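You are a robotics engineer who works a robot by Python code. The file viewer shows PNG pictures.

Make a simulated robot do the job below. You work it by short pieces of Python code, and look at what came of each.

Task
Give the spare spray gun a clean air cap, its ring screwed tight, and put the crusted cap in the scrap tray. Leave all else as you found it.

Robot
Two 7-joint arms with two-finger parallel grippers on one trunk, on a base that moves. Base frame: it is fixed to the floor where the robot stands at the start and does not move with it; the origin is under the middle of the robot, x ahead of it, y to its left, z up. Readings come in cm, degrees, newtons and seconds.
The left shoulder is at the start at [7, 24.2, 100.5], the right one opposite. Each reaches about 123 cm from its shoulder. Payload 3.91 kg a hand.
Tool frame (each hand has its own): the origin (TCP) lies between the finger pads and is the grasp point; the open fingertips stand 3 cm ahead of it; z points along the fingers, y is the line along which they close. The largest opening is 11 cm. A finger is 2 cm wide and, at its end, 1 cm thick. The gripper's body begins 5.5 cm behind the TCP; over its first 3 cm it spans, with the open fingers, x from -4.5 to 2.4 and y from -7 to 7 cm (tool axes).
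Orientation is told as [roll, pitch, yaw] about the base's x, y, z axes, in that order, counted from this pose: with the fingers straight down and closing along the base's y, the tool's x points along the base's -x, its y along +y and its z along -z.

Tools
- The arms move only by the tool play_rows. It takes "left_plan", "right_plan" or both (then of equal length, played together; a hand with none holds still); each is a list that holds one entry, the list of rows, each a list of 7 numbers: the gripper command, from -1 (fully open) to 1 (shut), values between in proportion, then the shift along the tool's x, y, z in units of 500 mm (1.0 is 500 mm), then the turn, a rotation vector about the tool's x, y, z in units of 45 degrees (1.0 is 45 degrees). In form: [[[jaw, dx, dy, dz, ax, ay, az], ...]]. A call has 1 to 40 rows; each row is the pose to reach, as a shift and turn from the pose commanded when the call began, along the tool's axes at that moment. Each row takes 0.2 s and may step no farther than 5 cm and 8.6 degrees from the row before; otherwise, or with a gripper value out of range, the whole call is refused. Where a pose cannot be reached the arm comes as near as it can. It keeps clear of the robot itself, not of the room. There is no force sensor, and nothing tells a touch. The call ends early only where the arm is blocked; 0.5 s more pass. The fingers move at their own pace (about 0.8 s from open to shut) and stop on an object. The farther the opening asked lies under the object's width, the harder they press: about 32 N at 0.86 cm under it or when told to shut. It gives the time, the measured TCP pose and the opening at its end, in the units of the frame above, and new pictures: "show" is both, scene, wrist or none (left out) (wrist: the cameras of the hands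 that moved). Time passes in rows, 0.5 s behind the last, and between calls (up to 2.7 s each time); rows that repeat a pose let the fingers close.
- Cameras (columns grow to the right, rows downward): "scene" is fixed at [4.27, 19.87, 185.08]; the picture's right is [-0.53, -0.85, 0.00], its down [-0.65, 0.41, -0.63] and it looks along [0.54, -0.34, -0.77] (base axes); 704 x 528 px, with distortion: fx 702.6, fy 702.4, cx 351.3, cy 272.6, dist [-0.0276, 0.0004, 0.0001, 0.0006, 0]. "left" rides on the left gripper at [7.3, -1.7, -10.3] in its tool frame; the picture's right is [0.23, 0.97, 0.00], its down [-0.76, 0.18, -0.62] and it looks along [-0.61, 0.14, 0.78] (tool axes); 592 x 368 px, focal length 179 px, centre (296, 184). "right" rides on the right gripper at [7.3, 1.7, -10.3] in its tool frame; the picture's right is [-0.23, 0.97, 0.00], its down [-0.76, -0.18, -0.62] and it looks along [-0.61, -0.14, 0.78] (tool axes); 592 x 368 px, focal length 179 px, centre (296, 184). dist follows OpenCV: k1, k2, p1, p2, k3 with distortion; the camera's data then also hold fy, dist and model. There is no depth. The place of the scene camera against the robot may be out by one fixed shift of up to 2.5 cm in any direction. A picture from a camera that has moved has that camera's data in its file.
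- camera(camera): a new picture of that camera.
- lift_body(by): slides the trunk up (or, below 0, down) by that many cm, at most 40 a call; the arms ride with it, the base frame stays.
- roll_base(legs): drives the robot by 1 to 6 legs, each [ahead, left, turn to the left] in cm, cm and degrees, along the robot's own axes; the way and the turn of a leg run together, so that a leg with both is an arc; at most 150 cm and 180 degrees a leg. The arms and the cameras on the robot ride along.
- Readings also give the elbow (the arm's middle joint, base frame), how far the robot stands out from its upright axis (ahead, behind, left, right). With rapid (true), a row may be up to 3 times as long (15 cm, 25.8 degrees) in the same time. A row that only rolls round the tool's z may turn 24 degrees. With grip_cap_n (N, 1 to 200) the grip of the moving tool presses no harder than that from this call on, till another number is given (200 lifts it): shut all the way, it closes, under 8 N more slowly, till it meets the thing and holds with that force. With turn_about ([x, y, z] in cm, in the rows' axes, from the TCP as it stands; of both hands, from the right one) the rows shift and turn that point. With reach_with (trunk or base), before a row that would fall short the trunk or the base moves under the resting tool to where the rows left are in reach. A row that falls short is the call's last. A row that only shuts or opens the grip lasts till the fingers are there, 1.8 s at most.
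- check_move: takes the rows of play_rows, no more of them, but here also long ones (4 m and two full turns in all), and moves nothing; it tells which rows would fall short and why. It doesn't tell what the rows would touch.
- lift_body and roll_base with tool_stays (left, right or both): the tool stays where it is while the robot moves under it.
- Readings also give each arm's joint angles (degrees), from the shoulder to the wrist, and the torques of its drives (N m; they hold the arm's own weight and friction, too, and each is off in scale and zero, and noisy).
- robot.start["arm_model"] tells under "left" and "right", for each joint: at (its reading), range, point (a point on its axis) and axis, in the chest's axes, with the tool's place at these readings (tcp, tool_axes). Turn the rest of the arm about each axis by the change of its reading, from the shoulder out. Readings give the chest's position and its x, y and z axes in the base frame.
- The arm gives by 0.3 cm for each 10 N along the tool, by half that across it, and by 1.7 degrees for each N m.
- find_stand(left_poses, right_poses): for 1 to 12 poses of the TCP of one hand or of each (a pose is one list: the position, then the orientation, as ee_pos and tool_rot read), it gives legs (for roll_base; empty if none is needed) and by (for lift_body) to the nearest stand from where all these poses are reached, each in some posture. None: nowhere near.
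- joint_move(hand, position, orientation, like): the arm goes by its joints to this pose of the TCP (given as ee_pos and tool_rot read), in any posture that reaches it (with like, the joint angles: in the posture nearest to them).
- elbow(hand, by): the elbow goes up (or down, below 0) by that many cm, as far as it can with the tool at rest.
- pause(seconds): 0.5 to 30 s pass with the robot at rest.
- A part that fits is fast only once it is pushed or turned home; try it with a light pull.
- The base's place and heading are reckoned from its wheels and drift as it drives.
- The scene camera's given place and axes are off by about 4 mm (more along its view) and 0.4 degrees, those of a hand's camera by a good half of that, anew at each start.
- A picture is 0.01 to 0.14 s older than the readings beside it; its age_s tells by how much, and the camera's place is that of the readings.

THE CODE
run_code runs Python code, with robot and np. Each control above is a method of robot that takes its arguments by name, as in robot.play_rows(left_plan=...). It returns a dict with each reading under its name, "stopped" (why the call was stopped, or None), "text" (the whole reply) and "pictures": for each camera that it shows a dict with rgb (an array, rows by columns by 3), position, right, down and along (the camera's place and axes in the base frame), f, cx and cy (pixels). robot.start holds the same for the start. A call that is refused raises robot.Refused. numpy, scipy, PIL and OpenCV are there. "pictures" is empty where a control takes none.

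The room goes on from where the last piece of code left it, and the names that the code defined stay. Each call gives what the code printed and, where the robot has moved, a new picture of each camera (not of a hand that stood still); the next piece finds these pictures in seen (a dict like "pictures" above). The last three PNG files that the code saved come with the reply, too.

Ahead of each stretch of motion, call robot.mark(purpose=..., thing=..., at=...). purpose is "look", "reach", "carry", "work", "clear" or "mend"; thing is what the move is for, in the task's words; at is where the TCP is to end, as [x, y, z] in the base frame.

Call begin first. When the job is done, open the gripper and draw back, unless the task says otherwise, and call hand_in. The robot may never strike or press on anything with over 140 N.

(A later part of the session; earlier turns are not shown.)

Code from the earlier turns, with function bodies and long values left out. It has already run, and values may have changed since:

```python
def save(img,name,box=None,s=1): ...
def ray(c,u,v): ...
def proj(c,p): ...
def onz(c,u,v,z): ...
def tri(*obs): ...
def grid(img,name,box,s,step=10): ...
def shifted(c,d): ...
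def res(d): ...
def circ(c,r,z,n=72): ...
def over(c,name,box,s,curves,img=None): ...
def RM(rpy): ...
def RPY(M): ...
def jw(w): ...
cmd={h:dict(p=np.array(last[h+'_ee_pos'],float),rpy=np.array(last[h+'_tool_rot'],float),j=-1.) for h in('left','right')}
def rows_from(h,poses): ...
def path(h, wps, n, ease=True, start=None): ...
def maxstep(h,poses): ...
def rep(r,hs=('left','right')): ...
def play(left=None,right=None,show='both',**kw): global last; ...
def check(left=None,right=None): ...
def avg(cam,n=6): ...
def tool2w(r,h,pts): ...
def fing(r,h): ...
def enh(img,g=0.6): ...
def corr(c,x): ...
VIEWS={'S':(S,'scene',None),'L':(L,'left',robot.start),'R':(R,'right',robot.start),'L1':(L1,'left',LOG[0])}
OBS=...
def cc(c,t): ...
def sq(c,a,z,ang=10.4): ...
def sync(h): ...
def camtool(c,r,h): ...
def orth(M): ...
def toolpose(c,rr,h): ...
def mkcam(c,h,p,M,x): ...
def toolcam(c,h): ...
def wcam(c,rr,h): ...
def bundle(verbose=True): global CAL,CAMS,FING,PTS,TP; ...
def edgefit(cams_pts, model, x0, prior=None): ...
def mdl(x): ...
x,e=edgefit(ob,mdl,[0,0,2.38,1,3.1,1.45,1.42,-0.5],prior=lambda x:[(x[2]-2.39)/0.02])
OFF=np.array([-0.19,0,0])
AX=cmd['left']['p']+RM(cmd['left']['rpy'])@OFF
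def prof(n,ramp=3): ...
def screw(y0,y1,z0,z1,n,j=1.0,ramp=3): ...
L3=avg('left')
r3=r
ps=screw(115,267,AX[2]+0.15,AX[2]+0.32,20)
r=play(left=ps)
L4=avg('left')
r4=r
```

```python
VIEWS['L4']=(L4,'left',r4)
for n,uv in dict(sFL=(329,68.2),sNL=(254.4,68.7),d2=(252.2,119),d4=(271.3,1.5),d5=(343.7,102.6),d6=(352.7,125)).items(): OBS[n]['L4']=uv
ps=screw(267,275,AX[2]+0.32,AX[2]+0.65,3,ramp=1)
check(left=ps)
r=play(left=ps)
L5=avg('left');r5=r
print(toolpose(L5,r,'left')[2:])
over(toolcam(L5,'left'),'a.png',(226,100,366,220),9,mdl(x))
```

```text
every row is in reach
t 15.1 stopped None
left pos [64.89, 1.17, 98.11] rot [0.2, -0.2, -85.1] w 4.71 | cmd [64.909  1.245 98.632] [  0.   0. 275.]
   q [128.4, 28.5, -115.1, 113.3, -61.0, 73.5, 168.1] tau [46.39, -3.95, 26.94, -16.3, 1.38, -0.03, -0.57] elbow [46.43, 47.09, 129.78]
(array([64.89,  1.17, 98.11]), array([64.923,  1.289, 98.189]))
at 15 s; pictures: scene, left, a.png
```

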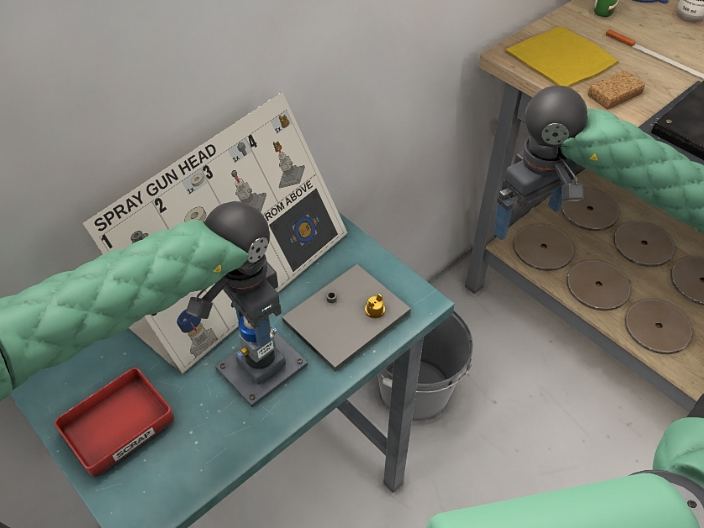

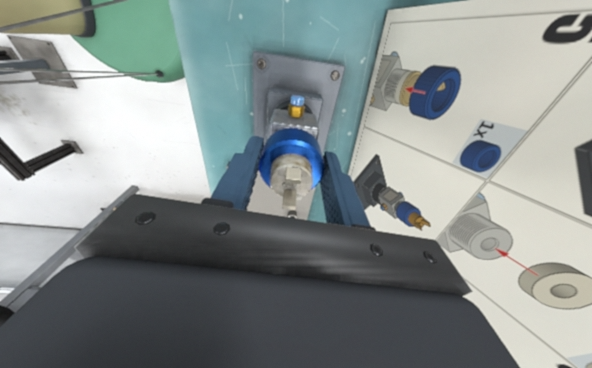

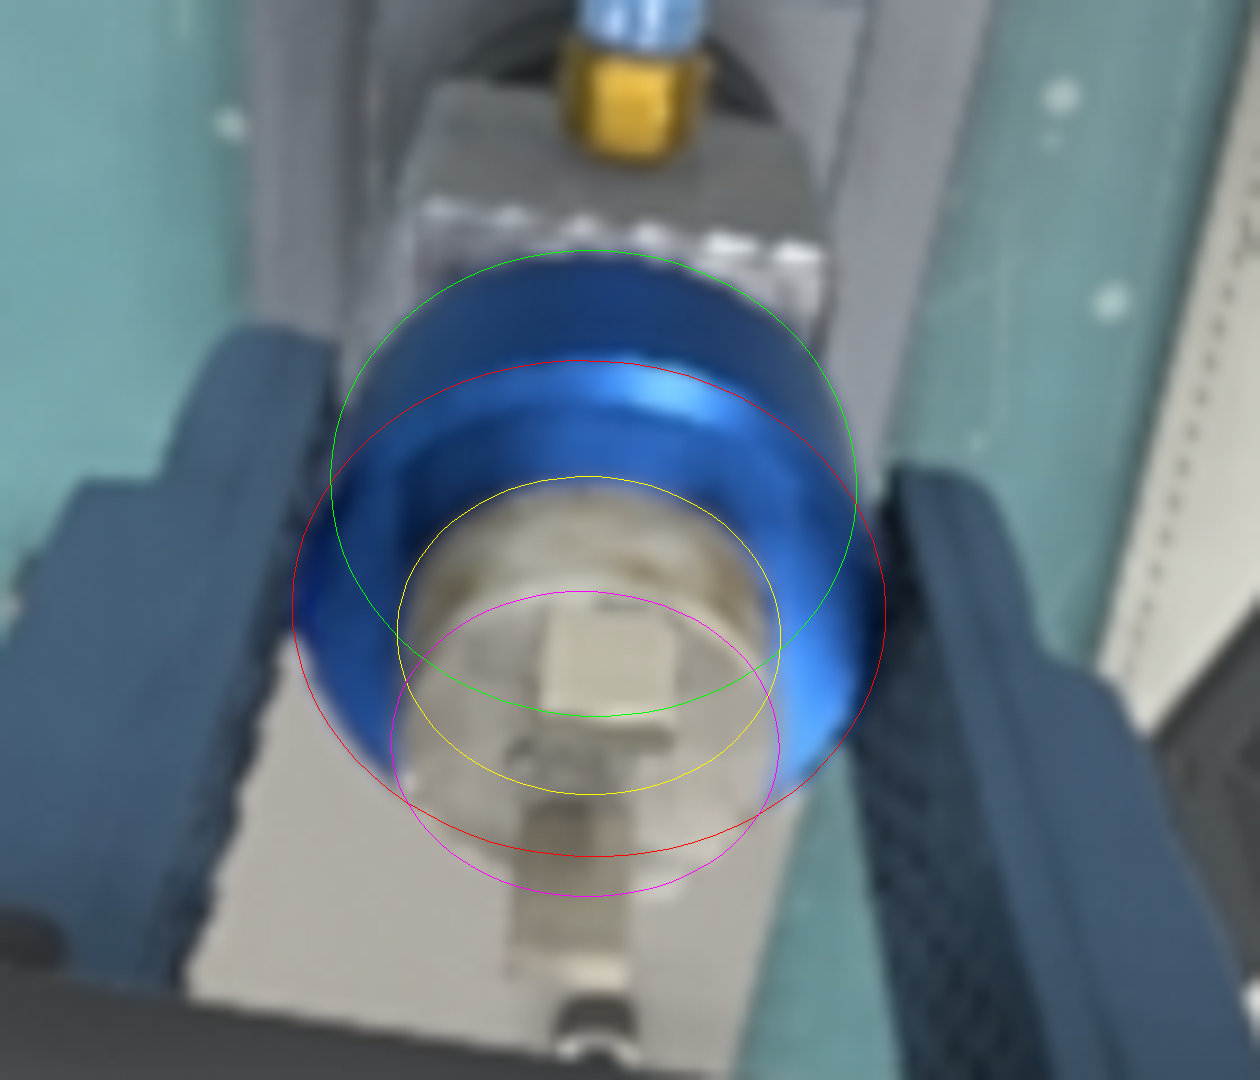

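```python
bundle(False)
print((PTS['sFL']+PTS['sFR']+PTS['sNL']+PTS['sNR'])/4,TP['L4'][0],TP['L4'][0]+TP['L4'][1]@[-0.21,0,2])
p=cmd['left']['p'].copy();p[2]=98.15
pc=np.array([64.92,1.05,98.13]);jo=jw(6.4)
ps=[(p,[0,0,275],1.0),(p,[0,0,275],jo),(pc,[0,0,267],jo)]
ys=267+(-35-267)*prof(14,2)
ps+=[(pc,[0,0,y],jo) for y in ys]
ps+=[(pc,[0,0,-35],jo),(pc,[0,0,-35],1.0)]
print(maxstep('left',ps));check(left=ps)
robot.mark(purpose='work',thing='ring of the spare spray gun (new grip to unscrew further)',at=[64.92,1.05,98.13])
r=play(left=ps)
L6=avg('left');r6=r
print(toolpose(L6,r,'left')[2:])
over(toolcam(L6,'left'),'a.png',(226,100,366,220),9,mdl(np.r_[0,0,x[2:]]))
```

```text
[64.901  1.035 85.035] [64.936  1.228 98.138] [64.93   1.013 96.139]
(np.float64(0.4822790631986891), np.float64(23.230769230769287))
every row is in reach
t 20.1 stopped None
left pos [64.88, 1.06, 98.24] rot [0.2, 0.4, -35.1] w 4.7 | cmd [64.92  1.05 98.13] [  0.   0. -35.]
   q [100.6, 31.9, -82.8, 112.9, -77.0, 98.2, -132.8] tau [41.02, -5.06, 22.31, -9.31, 0.89, -0.62, -0.33] elbow [53.77, 49.69, 110.0]
(array([64.88,  1.06, 98.24]), array([64.914,  1.068, 98.255]))
at 20 s; pictures: scene, left, a.png
```

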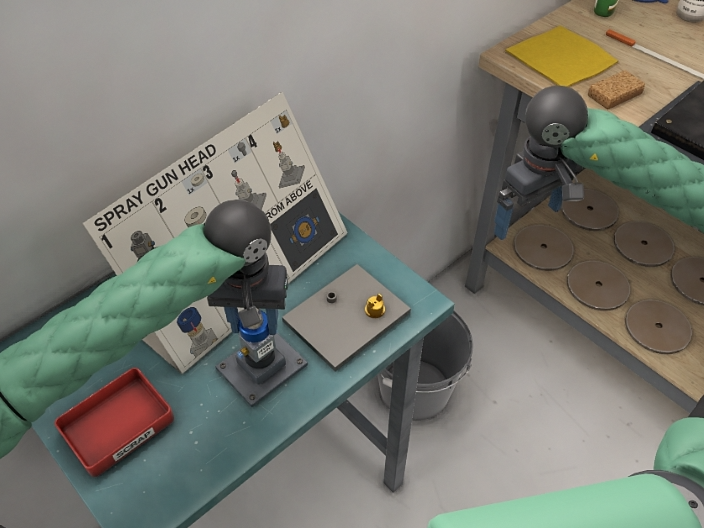

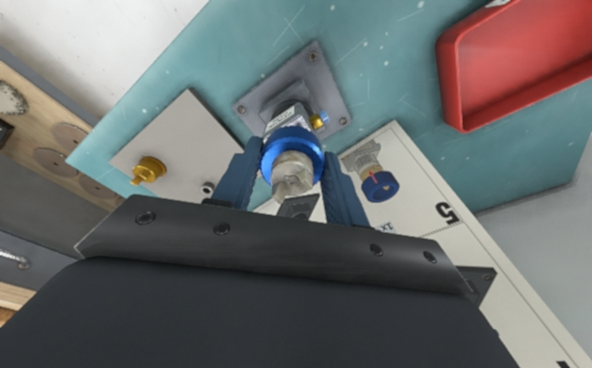

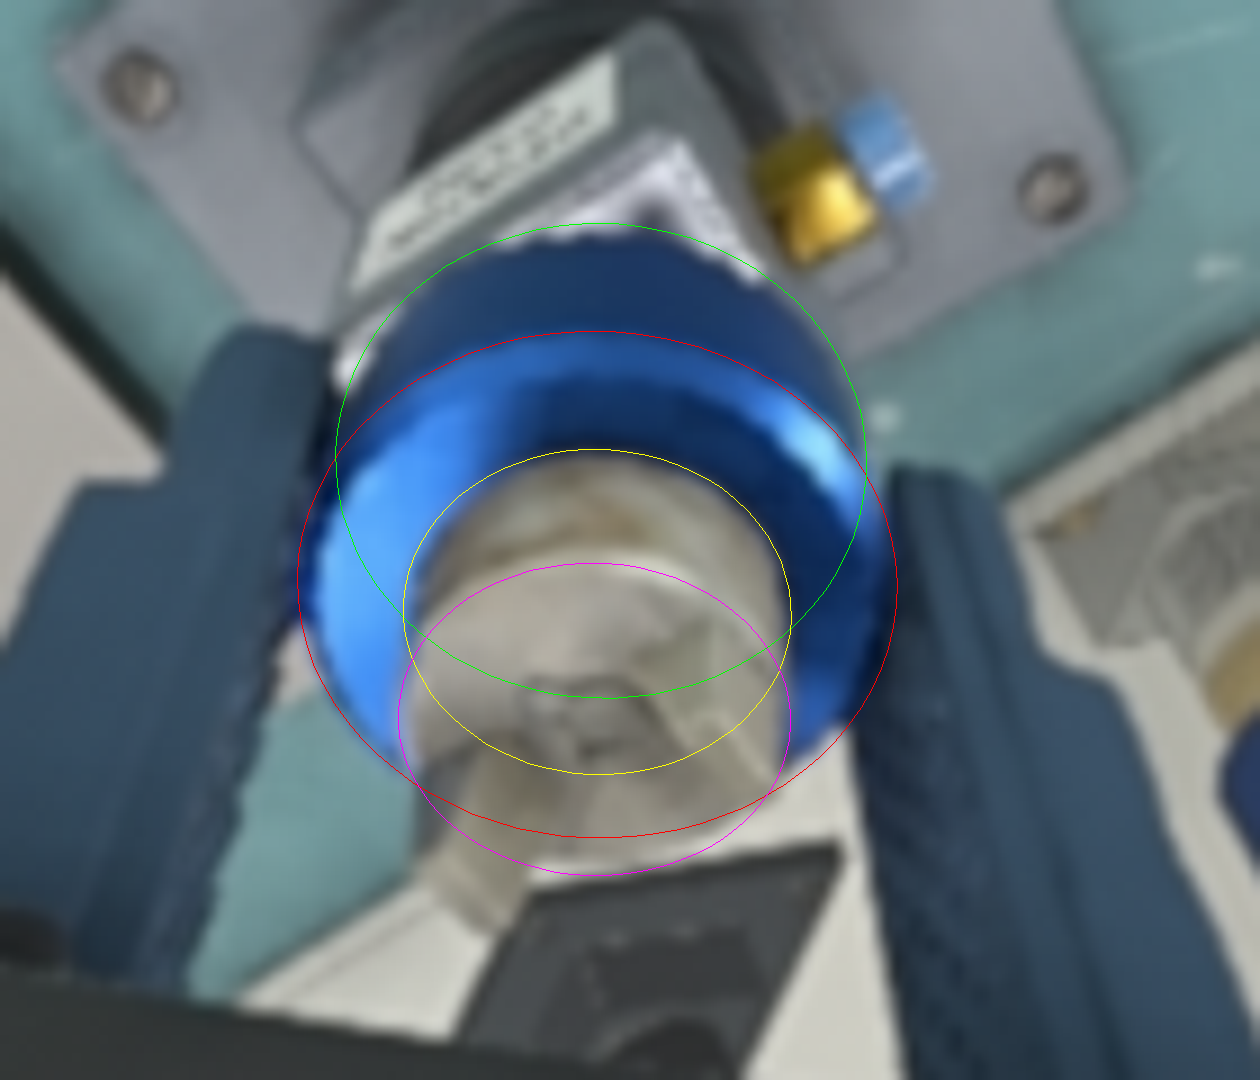

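```python
cmd['left']['p']=np.array([64.9,1.06,98.23])
OFF=np.array([-0.07,0,0]);AX=cmd['left']['p']+RM(cmd['left']['rpy'])@OFF;print(AX)
robot.mark(purpose='work',thing='ring of the spare spray gun (unscrew)',at=[64.9,1.05,98.6])
ps=screw(-35,115,AX[2]+0.1,AX[2]+0.4,20)
print(maxstep('left',ps))
r=play(left=ps)
L7=avg('left');r7=r
print(toolpose(L7,r,'left')[2:])
over(toolcam(L7,'left'),'a.png',(226,100,366,220),9,mdl(np.r_[-0.07,0,x[2:]]))
```

```text
[64.957  1.02  98.23 ]
(np.float64(0.10561008580581392), np.float64(8.33333333333335))
t 24.4 stopped None
left pos [64.87, 1.11, 98.14] rot [0.3, 0.0, 114.8] w 4.71 | cmd [64.987  0.956 98.63 ] [  0.   0. 115.]
   q [112.0, 32.1, -95.9, 112.8, -70.8, 88.1, 14.3] tau [46.45, -5.31, 27.58, -13.1, 0.82, -0.97, -0.51] elbow [51.63, 50.17, 118.18]
(array([64.87,  1.11, 98.14]), array([65.013,  0.959, 98.341]))
at 24 s; pictures: scene, left, a.png
```

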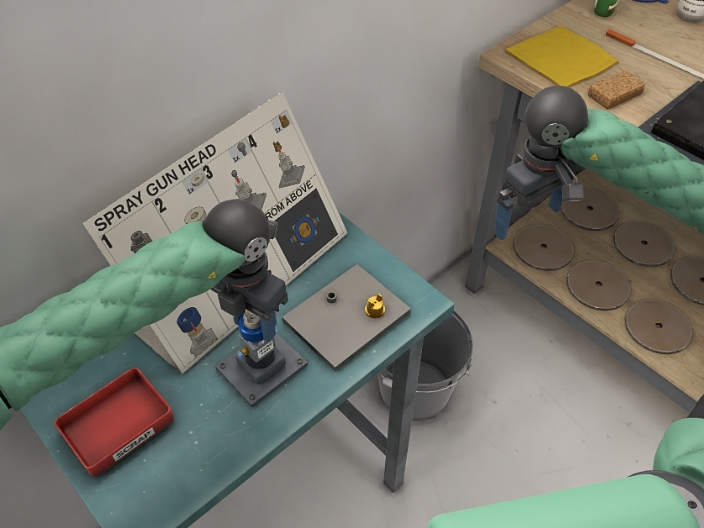

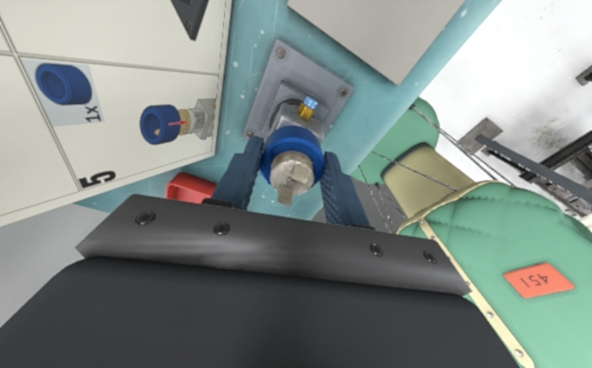

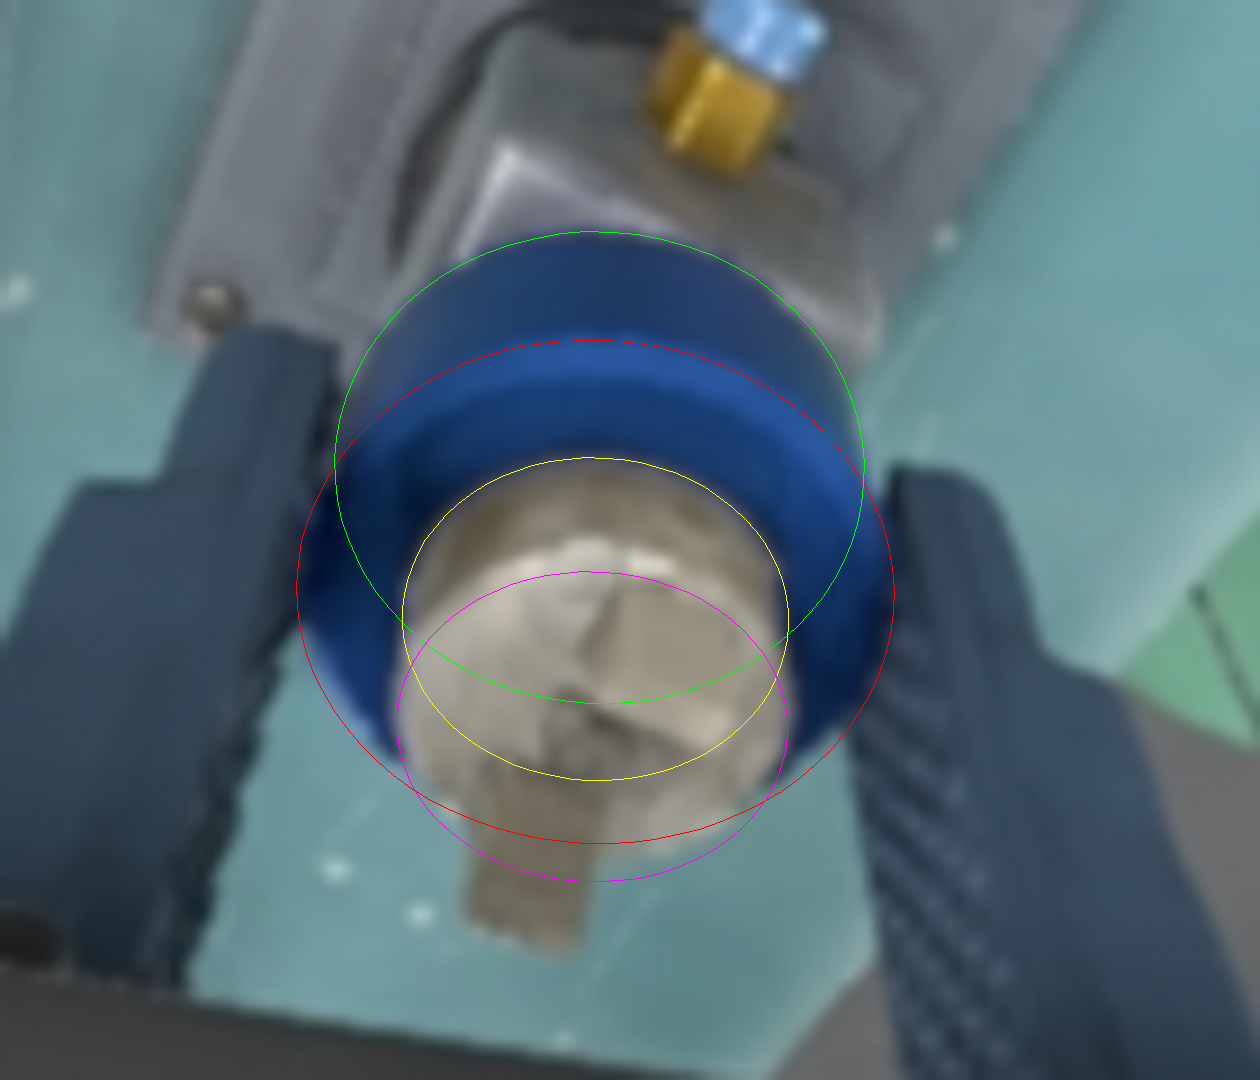

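```python
ps=screw(115,273,AX[2]+0.4,AX[2]+0.45,21)
print(maxstep('left',ps));check(left=ps)
r=play(left=ps)
L8=avg('left');r8=r
print(toolpose(L8,r,'left')[2:])
over(toolcam(L8,'left'),'a.png',(226,100,366,220),9,mdl(np.r_[-0.07,0,x[2:]]))
```

```text
(np.float64(0.010486310179566518), np.float64(8.315789473684244))
every row is in reach
t 28.8 stopped None
left pos [64.91, 1.01, 98.3] rot [0.2, 0.1, -87.1] w 4.7 | cmd [64.954  1.09  98.68 ] [  0.   0. 273.]
   q [128.3, 28.4, -114.9, 113.1, -60.9, 73.8, 166.2] tau [44.12, -4.91, 24.84, -15.33, 1.28, -0.22, -0.26] elbow [46.37, 46.98, 129.62]
(array([64.91,  1.01, 98.3 ]), array([64.895,  1.237, 98.211]))
at 29 s; pictures: scene, left, a.png
```

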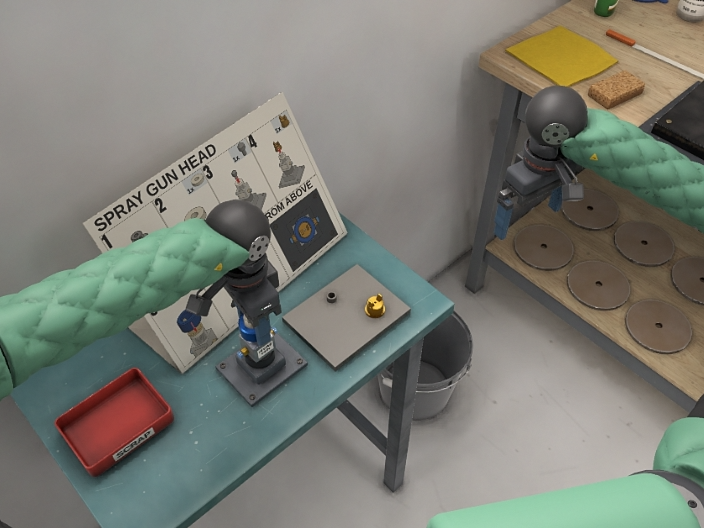

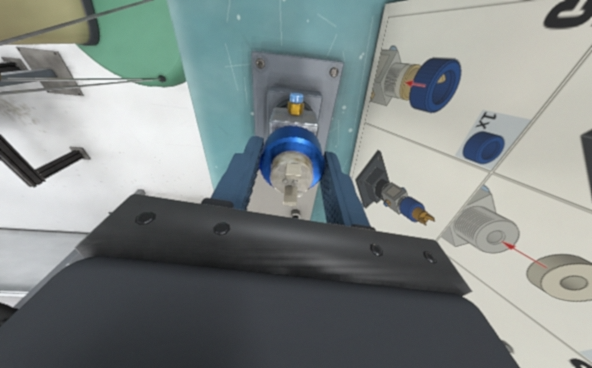

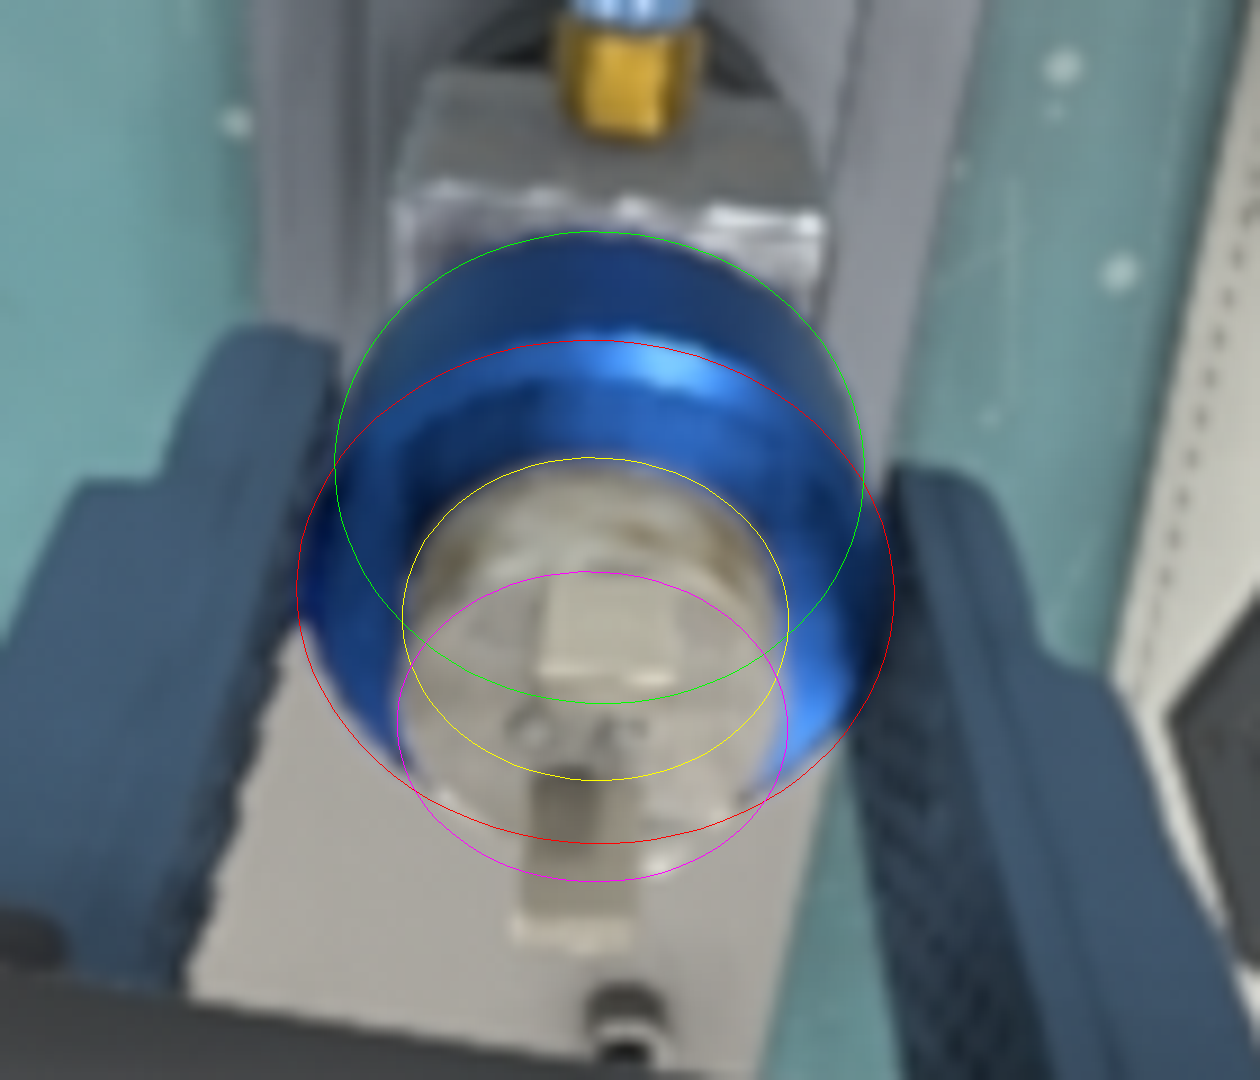

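```python
def regrip(y_to,znew,zrelax,jo=jw(6.4),xy=(64.92,1.05)):
    y0=cmd['left']['rpy'][2];p=cmd['left']['p'].copy();p[2]=zrelax
    pc=np.array([*xy,znew]);sg=np.sign(y_to-y0)
    ps=[(p,[0,0,y0],1.0),(p,[0,0,y0],jo),(pc,[0,0,y0+8*sg],jo)]
    n=int(np.ceil(abs(y_to-y0-8*sg)/23.7))+1
    ps+=[(pc,[0,0,y],jo) for y in y0+8*sg+(y_to-y0-8*sg)*prof(n,2)]
    ps+=[(pc,[0,0,y_to],jo),(pc,[0,0,y_to],1.0)]
    return ps
ps=regrip(-35,98.25,98.3,xy=(64.93,1.03))
print(maxstep('left',ps))
robot.mark(purpose='work',thing='ring of the spare spray gun (new grip to unscrew further)',at=[64.93,1.03,98.25])
r=play(left=ps)
L9=avg('left');r9=r
print(toolpose(L9,r,'left')[2:])
over(toolcam(L9,'left'),'a.png',(226,100,366,220),9,mdl(np.r_[-0.07,0,x[2:]]))
OFF=np.array([-0.04,0,0]);AX=cmd['left']['p']+RM(cmd['left']['rpy'])@OFF;print(AX)
robot.mark(purpose='work',thing='ring of the spare spray gun (unscrew)',at=[64.9,1.05,98.7])
ps=screw(-35,115,AX[2]+0.1,AX[2]+0.45,20)
r=play(left=ps)
L10=avg('left');r10=r
print(toolpose(L10,r,'left')[2:])
over(toolcam(L10,'left'),'b.png',(226,100,366,220),9,mdl(np.r_[-0.07,0,x[2:]]))
```

```text
(np.float64(0.38000000000000966), np.float64(23.076923076923098))
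t 34.0 stopped None
left pos [64.84, 1.15, 98.09] rot [0.1, 0.2, -35.2] w 4.67 | cmd [64.93  1.03 98.25] [  0.   0. -35.]
   q [100.6, 32.0, -82.6, 113.0, -76.9, 98.3, -132.8] tau [43.0, -5.34, 23.5, -9.62, 0.89, -0.62, -0.31] elbow [54.14, 49.63, 109.77]
(array([64.84,  1.15, 98.09]), array([64.838,  1.139, 98.144]))
[64.963  1.007 98.25 ]
t 38.3 stopped None
left pos [64.95, 0.98, 98.25] rot [0.1, 0.2, 114.8] w 4.67 | cmd [64.98   0.971 98.7  ] [  0.   0. 115.]
   q [112.0, 32.1, -95.8, 112.9, -70.9, 88.0, 14.3] tau [49.49, -3.14, 29.09, -14.38, 0.38, -0.3, -0.52] elbow [51.28, 49.8, 117.98]
(array([64.95,  0.98, 98.25]), array([65.069,  0.962, 98.254]))
at 38 s; pictures: scene, left, a.png, b.png
```

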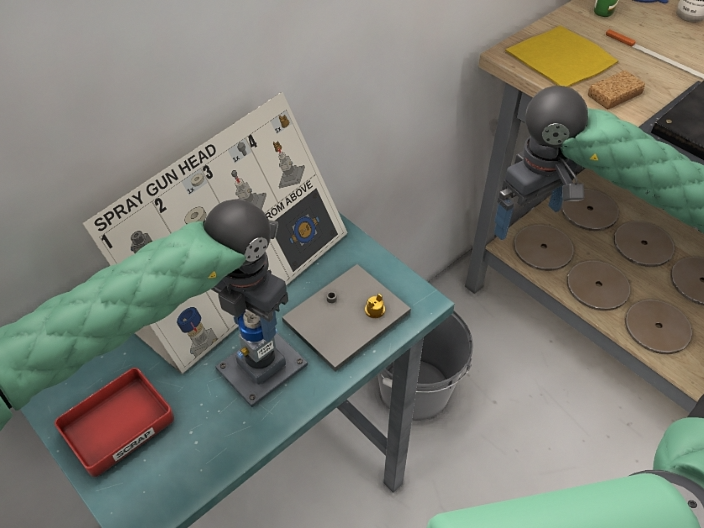

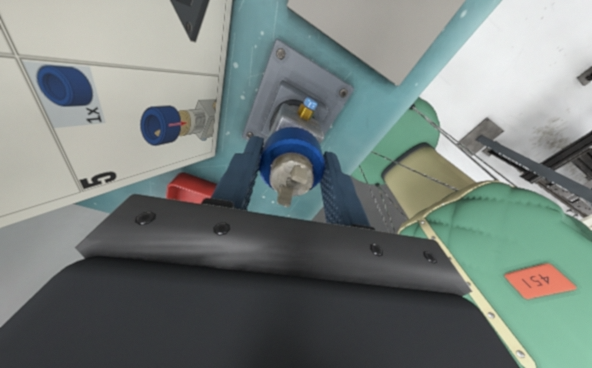

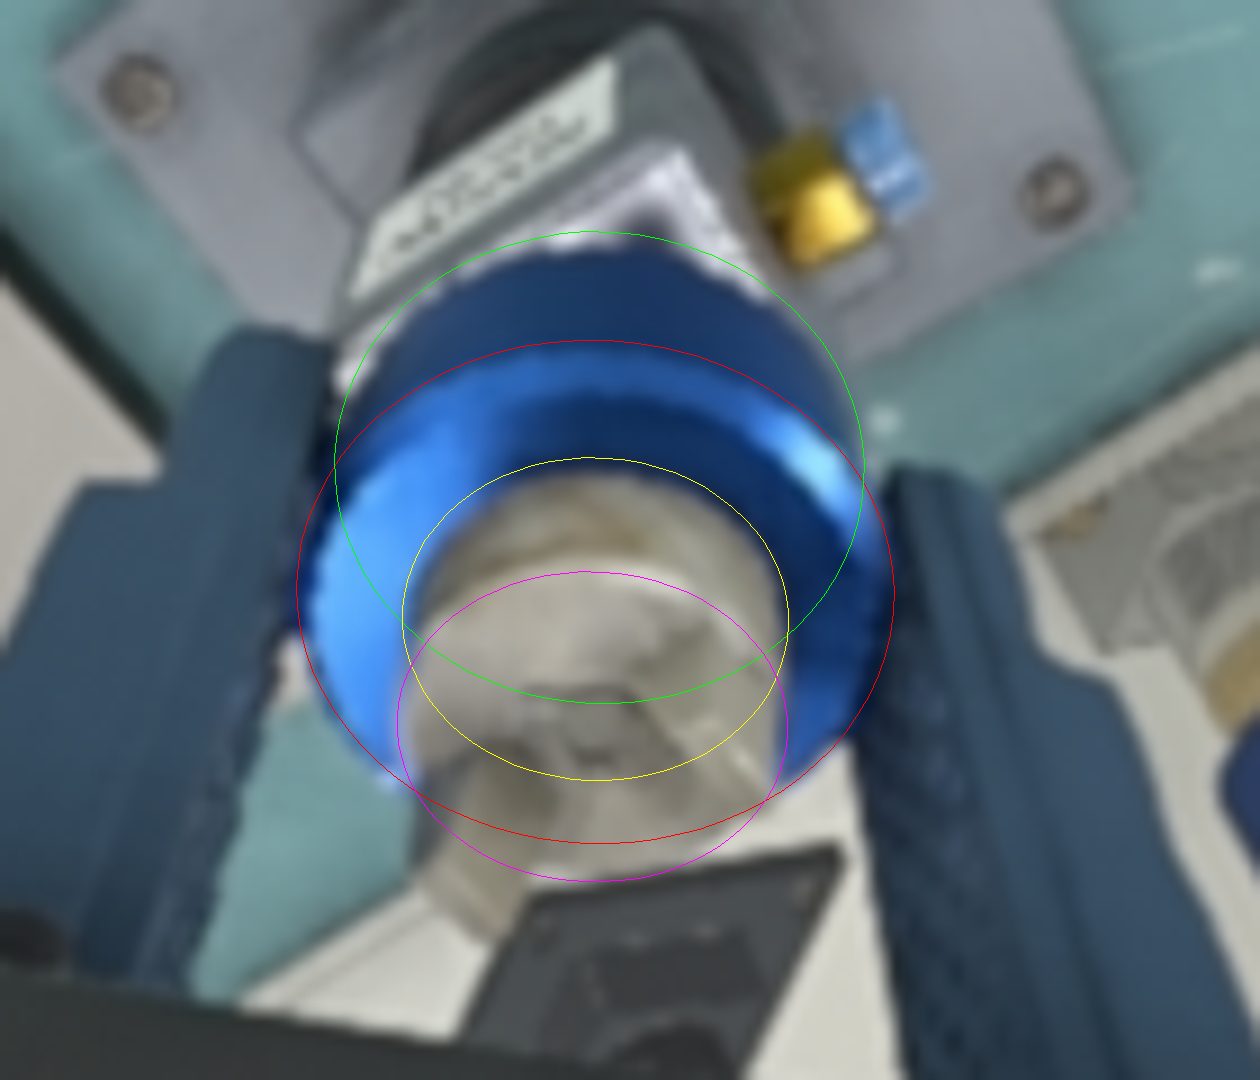

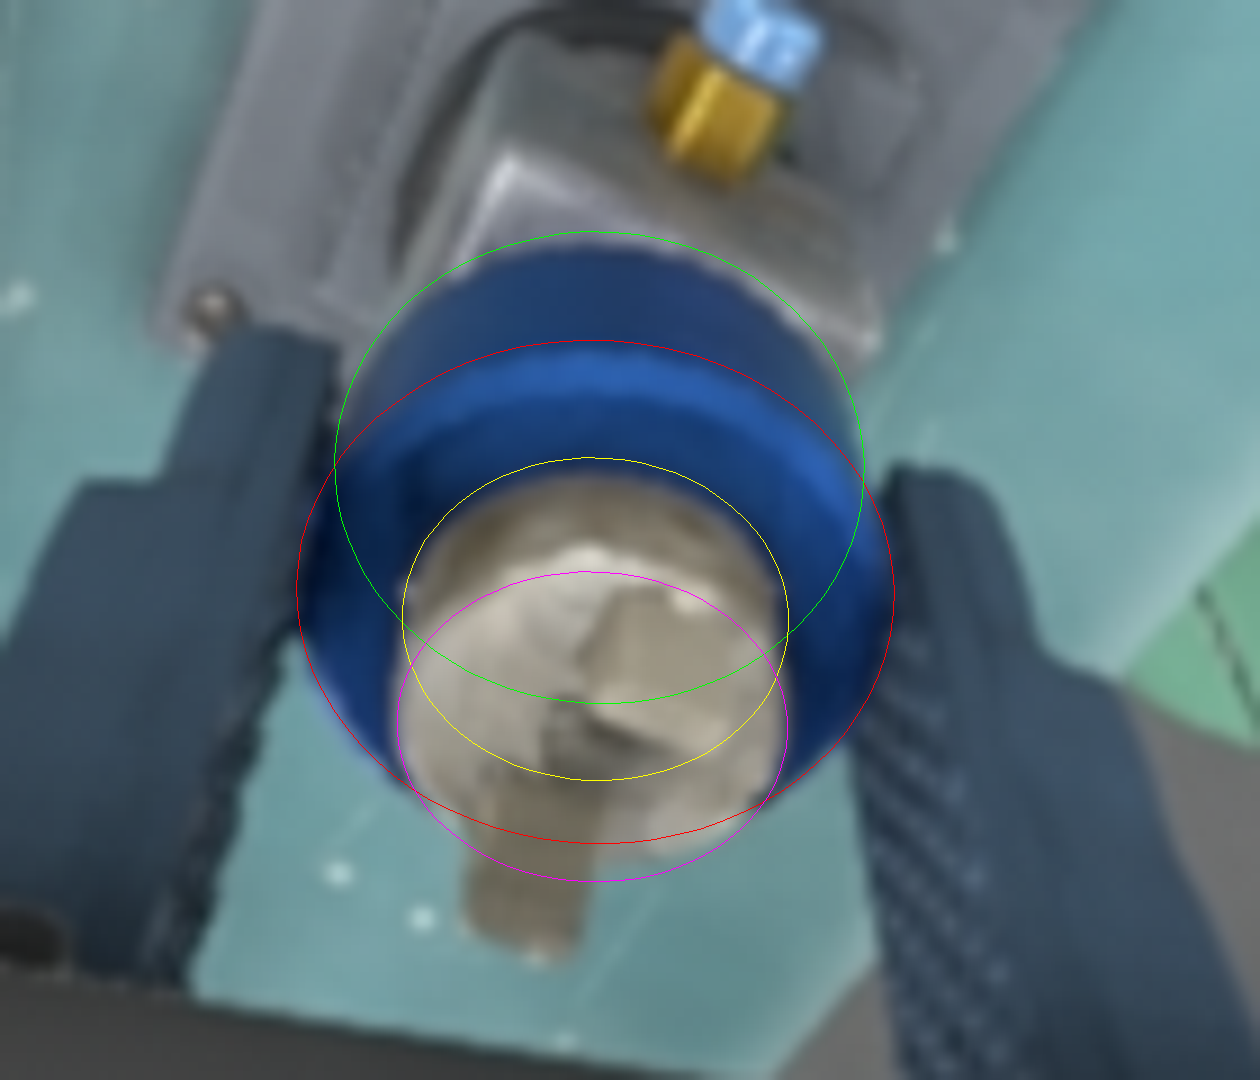

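```python
ps=screw(115,273,AX[2]+0.45,AX[2]+0.5,21)
r=play(left=ps)
L11=avg('left');r11=r
print(toolpose(L11,r,'left')[2:])
over(toolcam(L11,'left'),'b.png',(226,100,366,220),9,mdl(np.r_[-0.07,0,x[2:]]))
```

```text
t 42.7 stopped None
left pos [64.93, 1.15, 98.2] rot [0.1, 0.2, -87.2] w 4.67 | cmd [64.961  1.047 98.75 ] [  0.   0. 273.]
   q [128.4, 28.2, -115.1, 113.0, -60.8, 73.9, 165.9] tau [44.53, -5.87, 25.38, -17.62, 0.79, -1.08, -0.55] elbow [46.5, 46.71, 129.83]
(array([64.93,  1.15, 98.2 ]), array([64.98 ,  1.163, 98.309]))
at 43 s; pictures: scene, left, b.png
```

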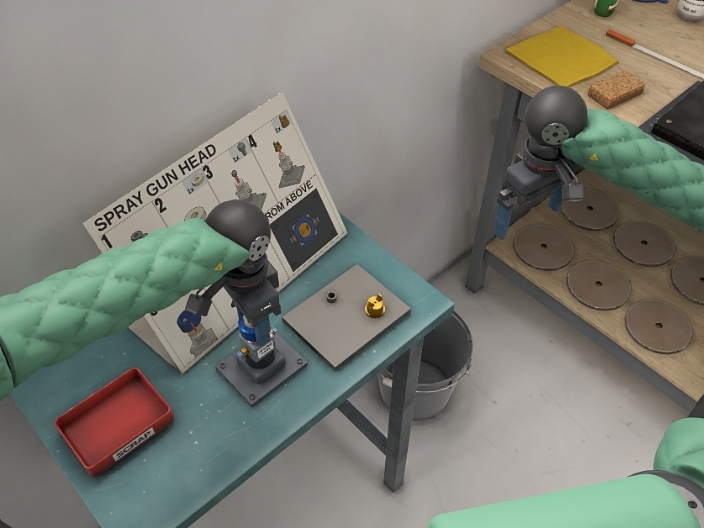

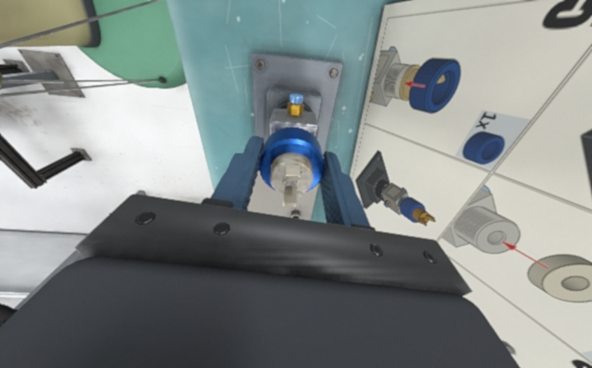

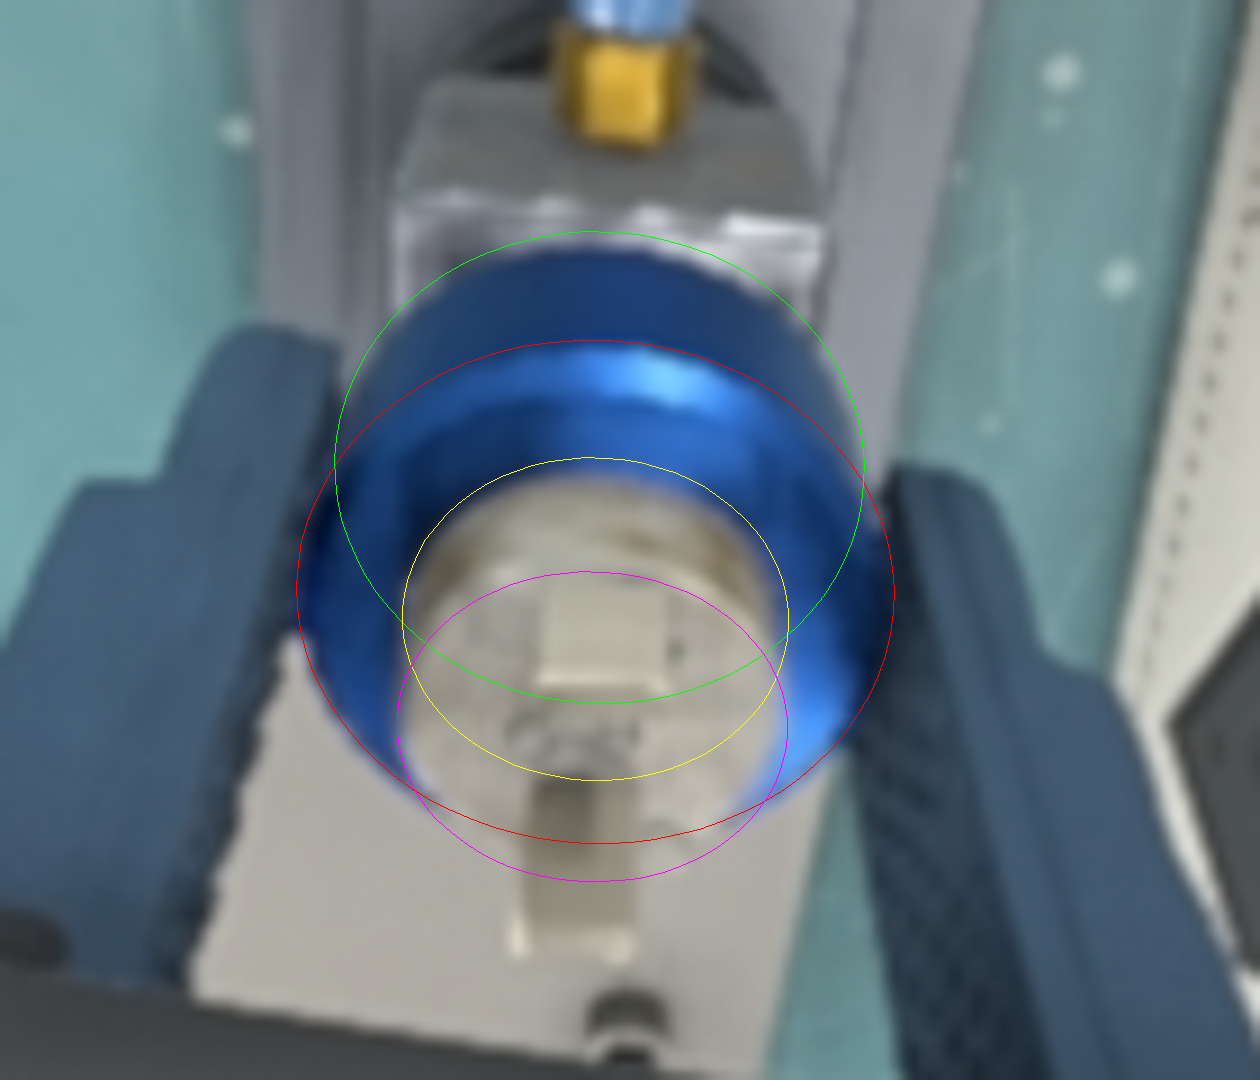

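```python
ps=regrip(-35,98.42,98.38,xy=(64.97,0.98))
print(maxstep('left',ps))
robot.mark(purpose='work',thing='ring of the spare spray gun (new grip to unscrew further)',at=[64.95,1.0,98.4])
r=play(left=ps)
L12=avg('left');r12=r
print(toolpose(L12,r,'left')[2:])
over(toolcam(L12,'left'),'a.png',(226,100,366,220),9,mdl(np.r_[-0.07,0,x[2:]]))
OFF=np.array([-0.04,0,0]);AX=cmd['left']['p']+RM(cmd['left']['rpy'])@OFF;print(AX)
robot.mark(purpose='work',thing='ring of the spare spray gun (unscrew)',at=[64.9,1.05,98.8])
ps=screw(-35,130,AX[2]+0.1,AX[2]+0.42,22)
r=play(left=ps)
L13=avg('left');r13=r
print(toolpose(L13,r,'left')[2:])
over(toolcam(L13,'left'),'b.png',(226,100,366,220),9,mdl(np.r_[-0.07,0,x[2:]]))
```

```text
(np.float64(0.37000000000000455), np.float64(23.076923076923098))
t 47.7 stopped None
left pos [64.85, 1.06, 98.45] rot [0.1, 0.2, -35.1] w 4.67 | cmd [64.97  0.98 98.42] [  0.   0. -35.]
   q [101.1, 32.0, -82.9, 112.8, -76.6, 98.1, -132.6] tau [43.6, -4.23, 23.46, -7.99, 1.3, -0.13, -0.23] elbow [54.07, 49.55, 109.76]
(array([64.85,  1.06, 98.45]), array([64.971,  1.095, 98.285]))
[65.003  0.957 98.42 ]
t 52.4 stopped None
left pos [65.04, 0.89, 98.68] rot [0.1, -0.3, 129.8] w 4.67 | cmd [65.028  0.926 98.84 ] [  0.   0. 130.]
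   q [113.1, 31.8, -96.8, 112.4, -69.9, 87.7, 28.9] tau [41.06, -5.34, 22.21, -11.56, 0.64, -0.37, -0.25] elbow [51.54, 49.46, 118.58]
(array([65.04,  0.89, 98.68]), array([65.054,  0.926, 98.802]))
at 52 s; pictures: scene, left, a.png, b.png
```

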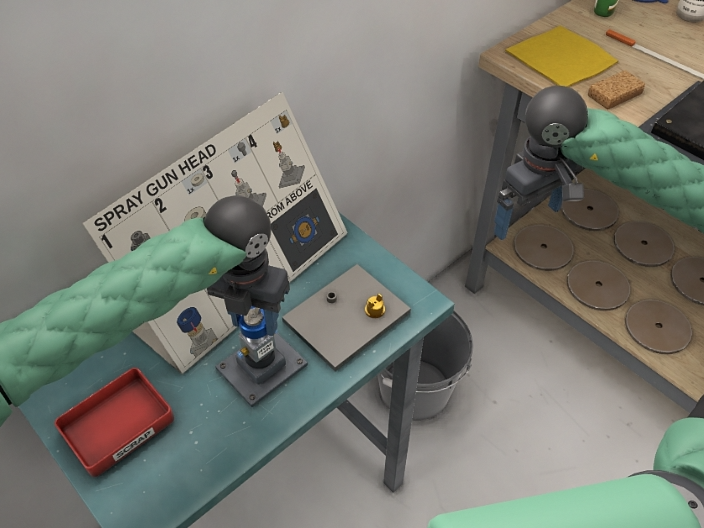

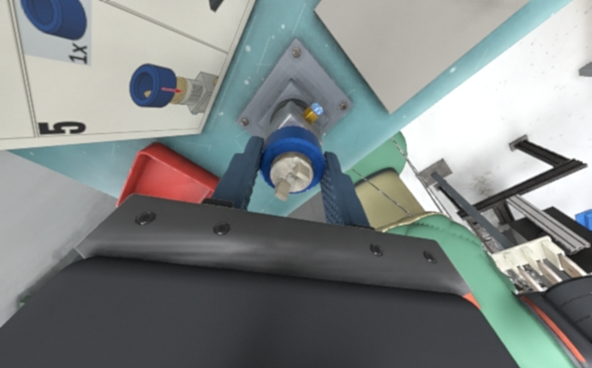

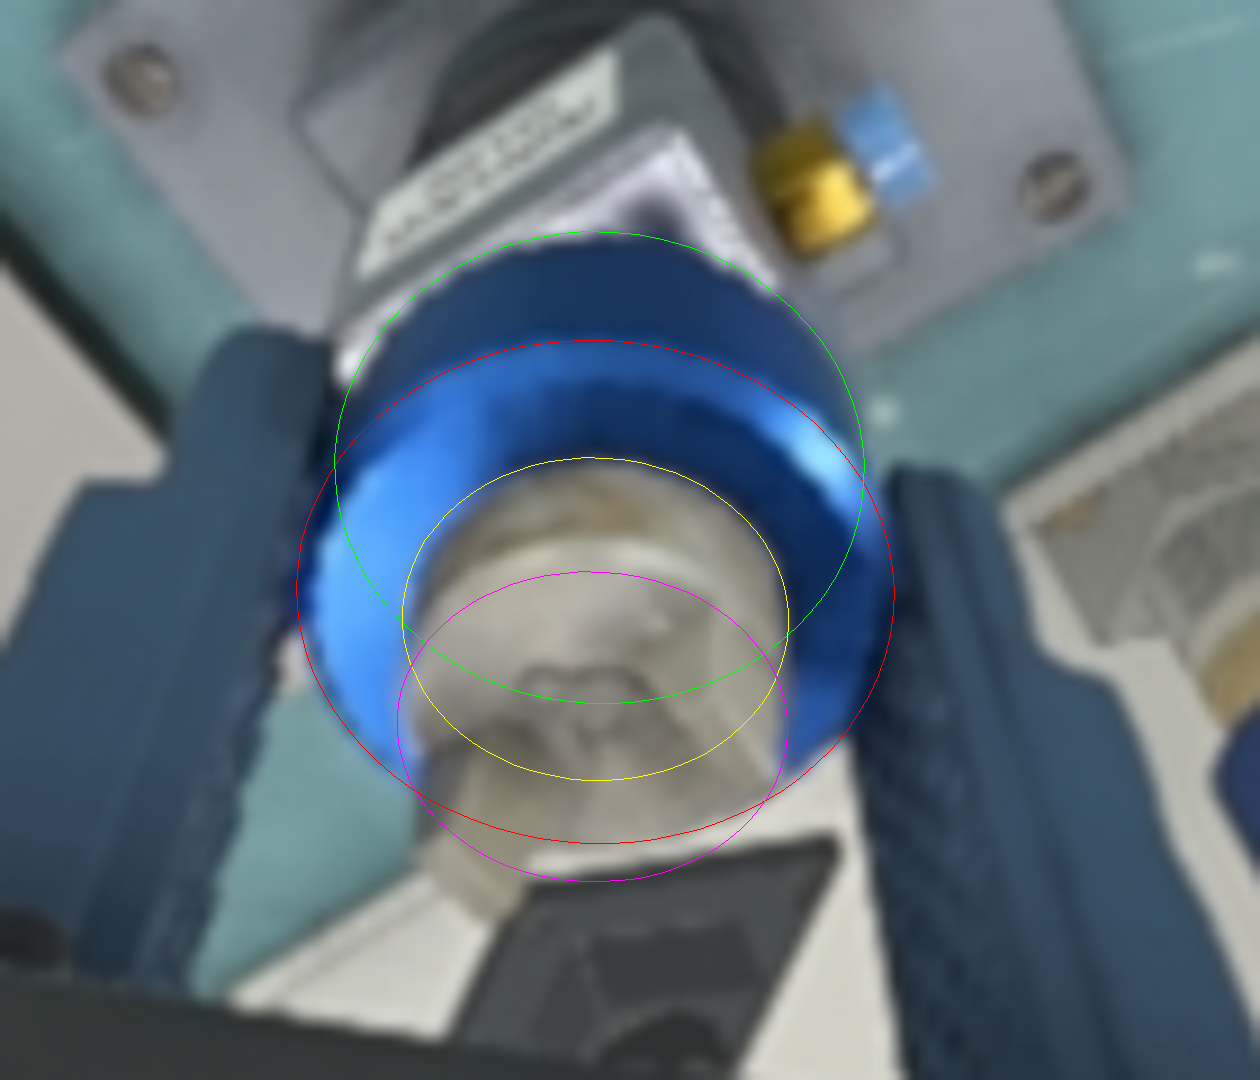

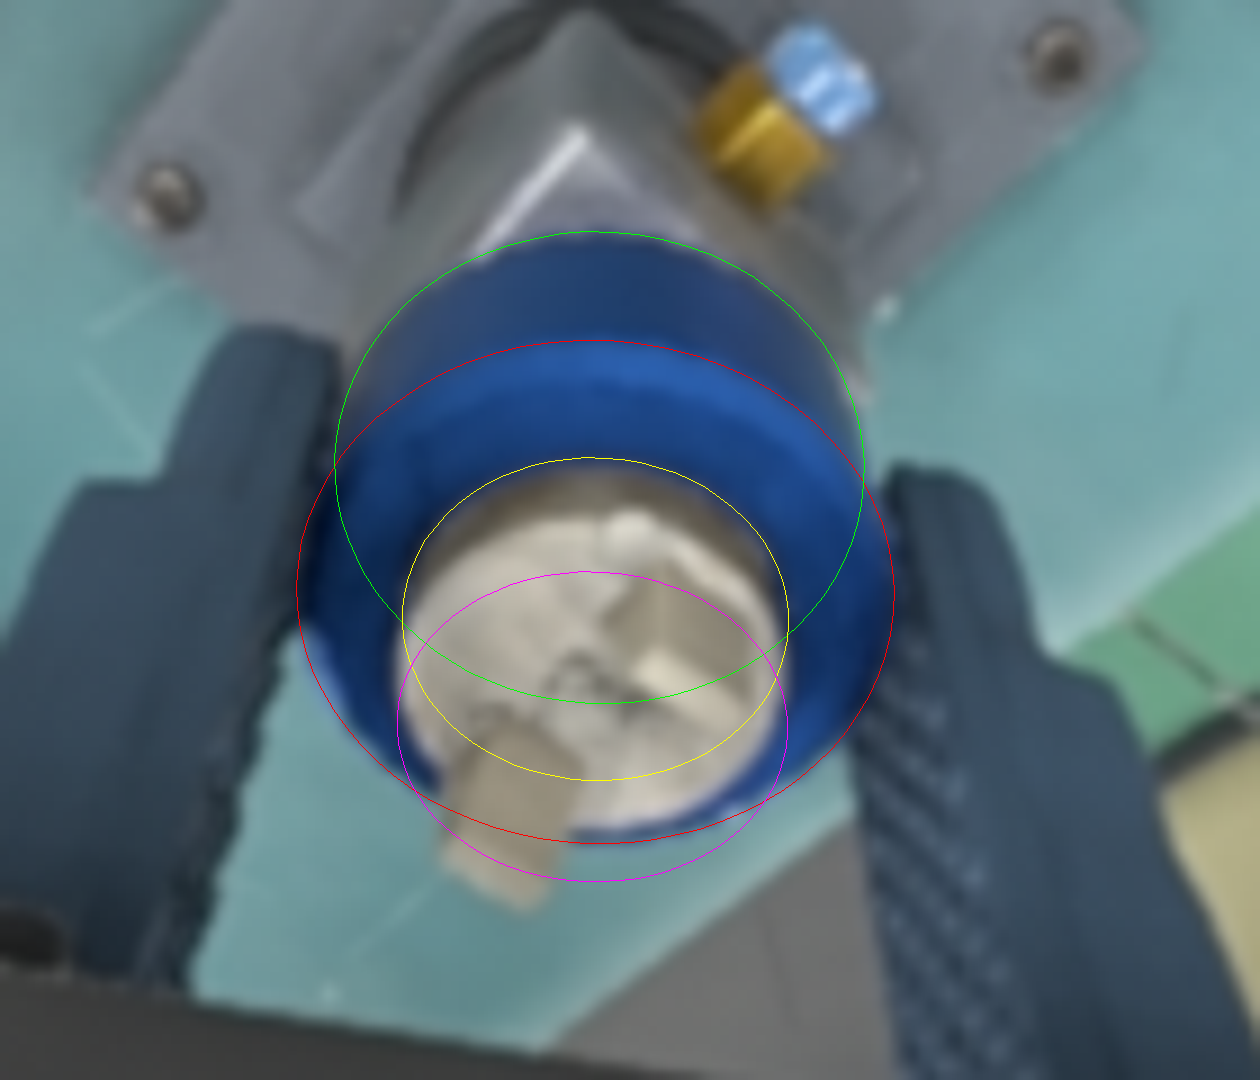

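```python
p=cmd['left']['p'].copy()
ps=path('left',[([p[0]-0.03,p[1]+0.03,101],[0,0,130],1.0),([p[0]-0.03,p[1]+0.03,105.5],[0,0,130],1.0)],8)
robot.mark(purpose='carry',thing='ring of the spare spray gun (lift off and hold)',at=[65,0.95,105.5])
r=play(left=ps)
L14=avg('left');r14=r
print(toolpose(L14,r,'left')[2:])
over(toolcam(L14,'left'),'a.png',(226,80,366,220),8,mdl(np.r_[-0.07,0,x[2:]]))
save(avg('scene')['rgb'],'b.png',(195,250,315,400),7)
save(L14['rgb'],'c.png',None,2.5)
```

```text
t 54.9 stopped None
left pos [64.95, 1.1, 105.5] rot [0.2, -0.2, 129.7] w 4.67 | cmd [ 64.998   0.956 105.5  ] [  0.   0. 130.]
   q [116.7, 31.5, -94.1, 109.6, -65.4, 91.7, 27.3] tau [39.51, -5.5, 22.09, -11.94, 0.84, -0.41, -0.37] elbow [50.12, 49.25, 121.8]
(array([ 64.95,   1.1 , 105.5 ]), array([ 65.065,   1.078, 105.499]))
at 55 s; pictures: scene, left, a.png, b.png, c.png
```

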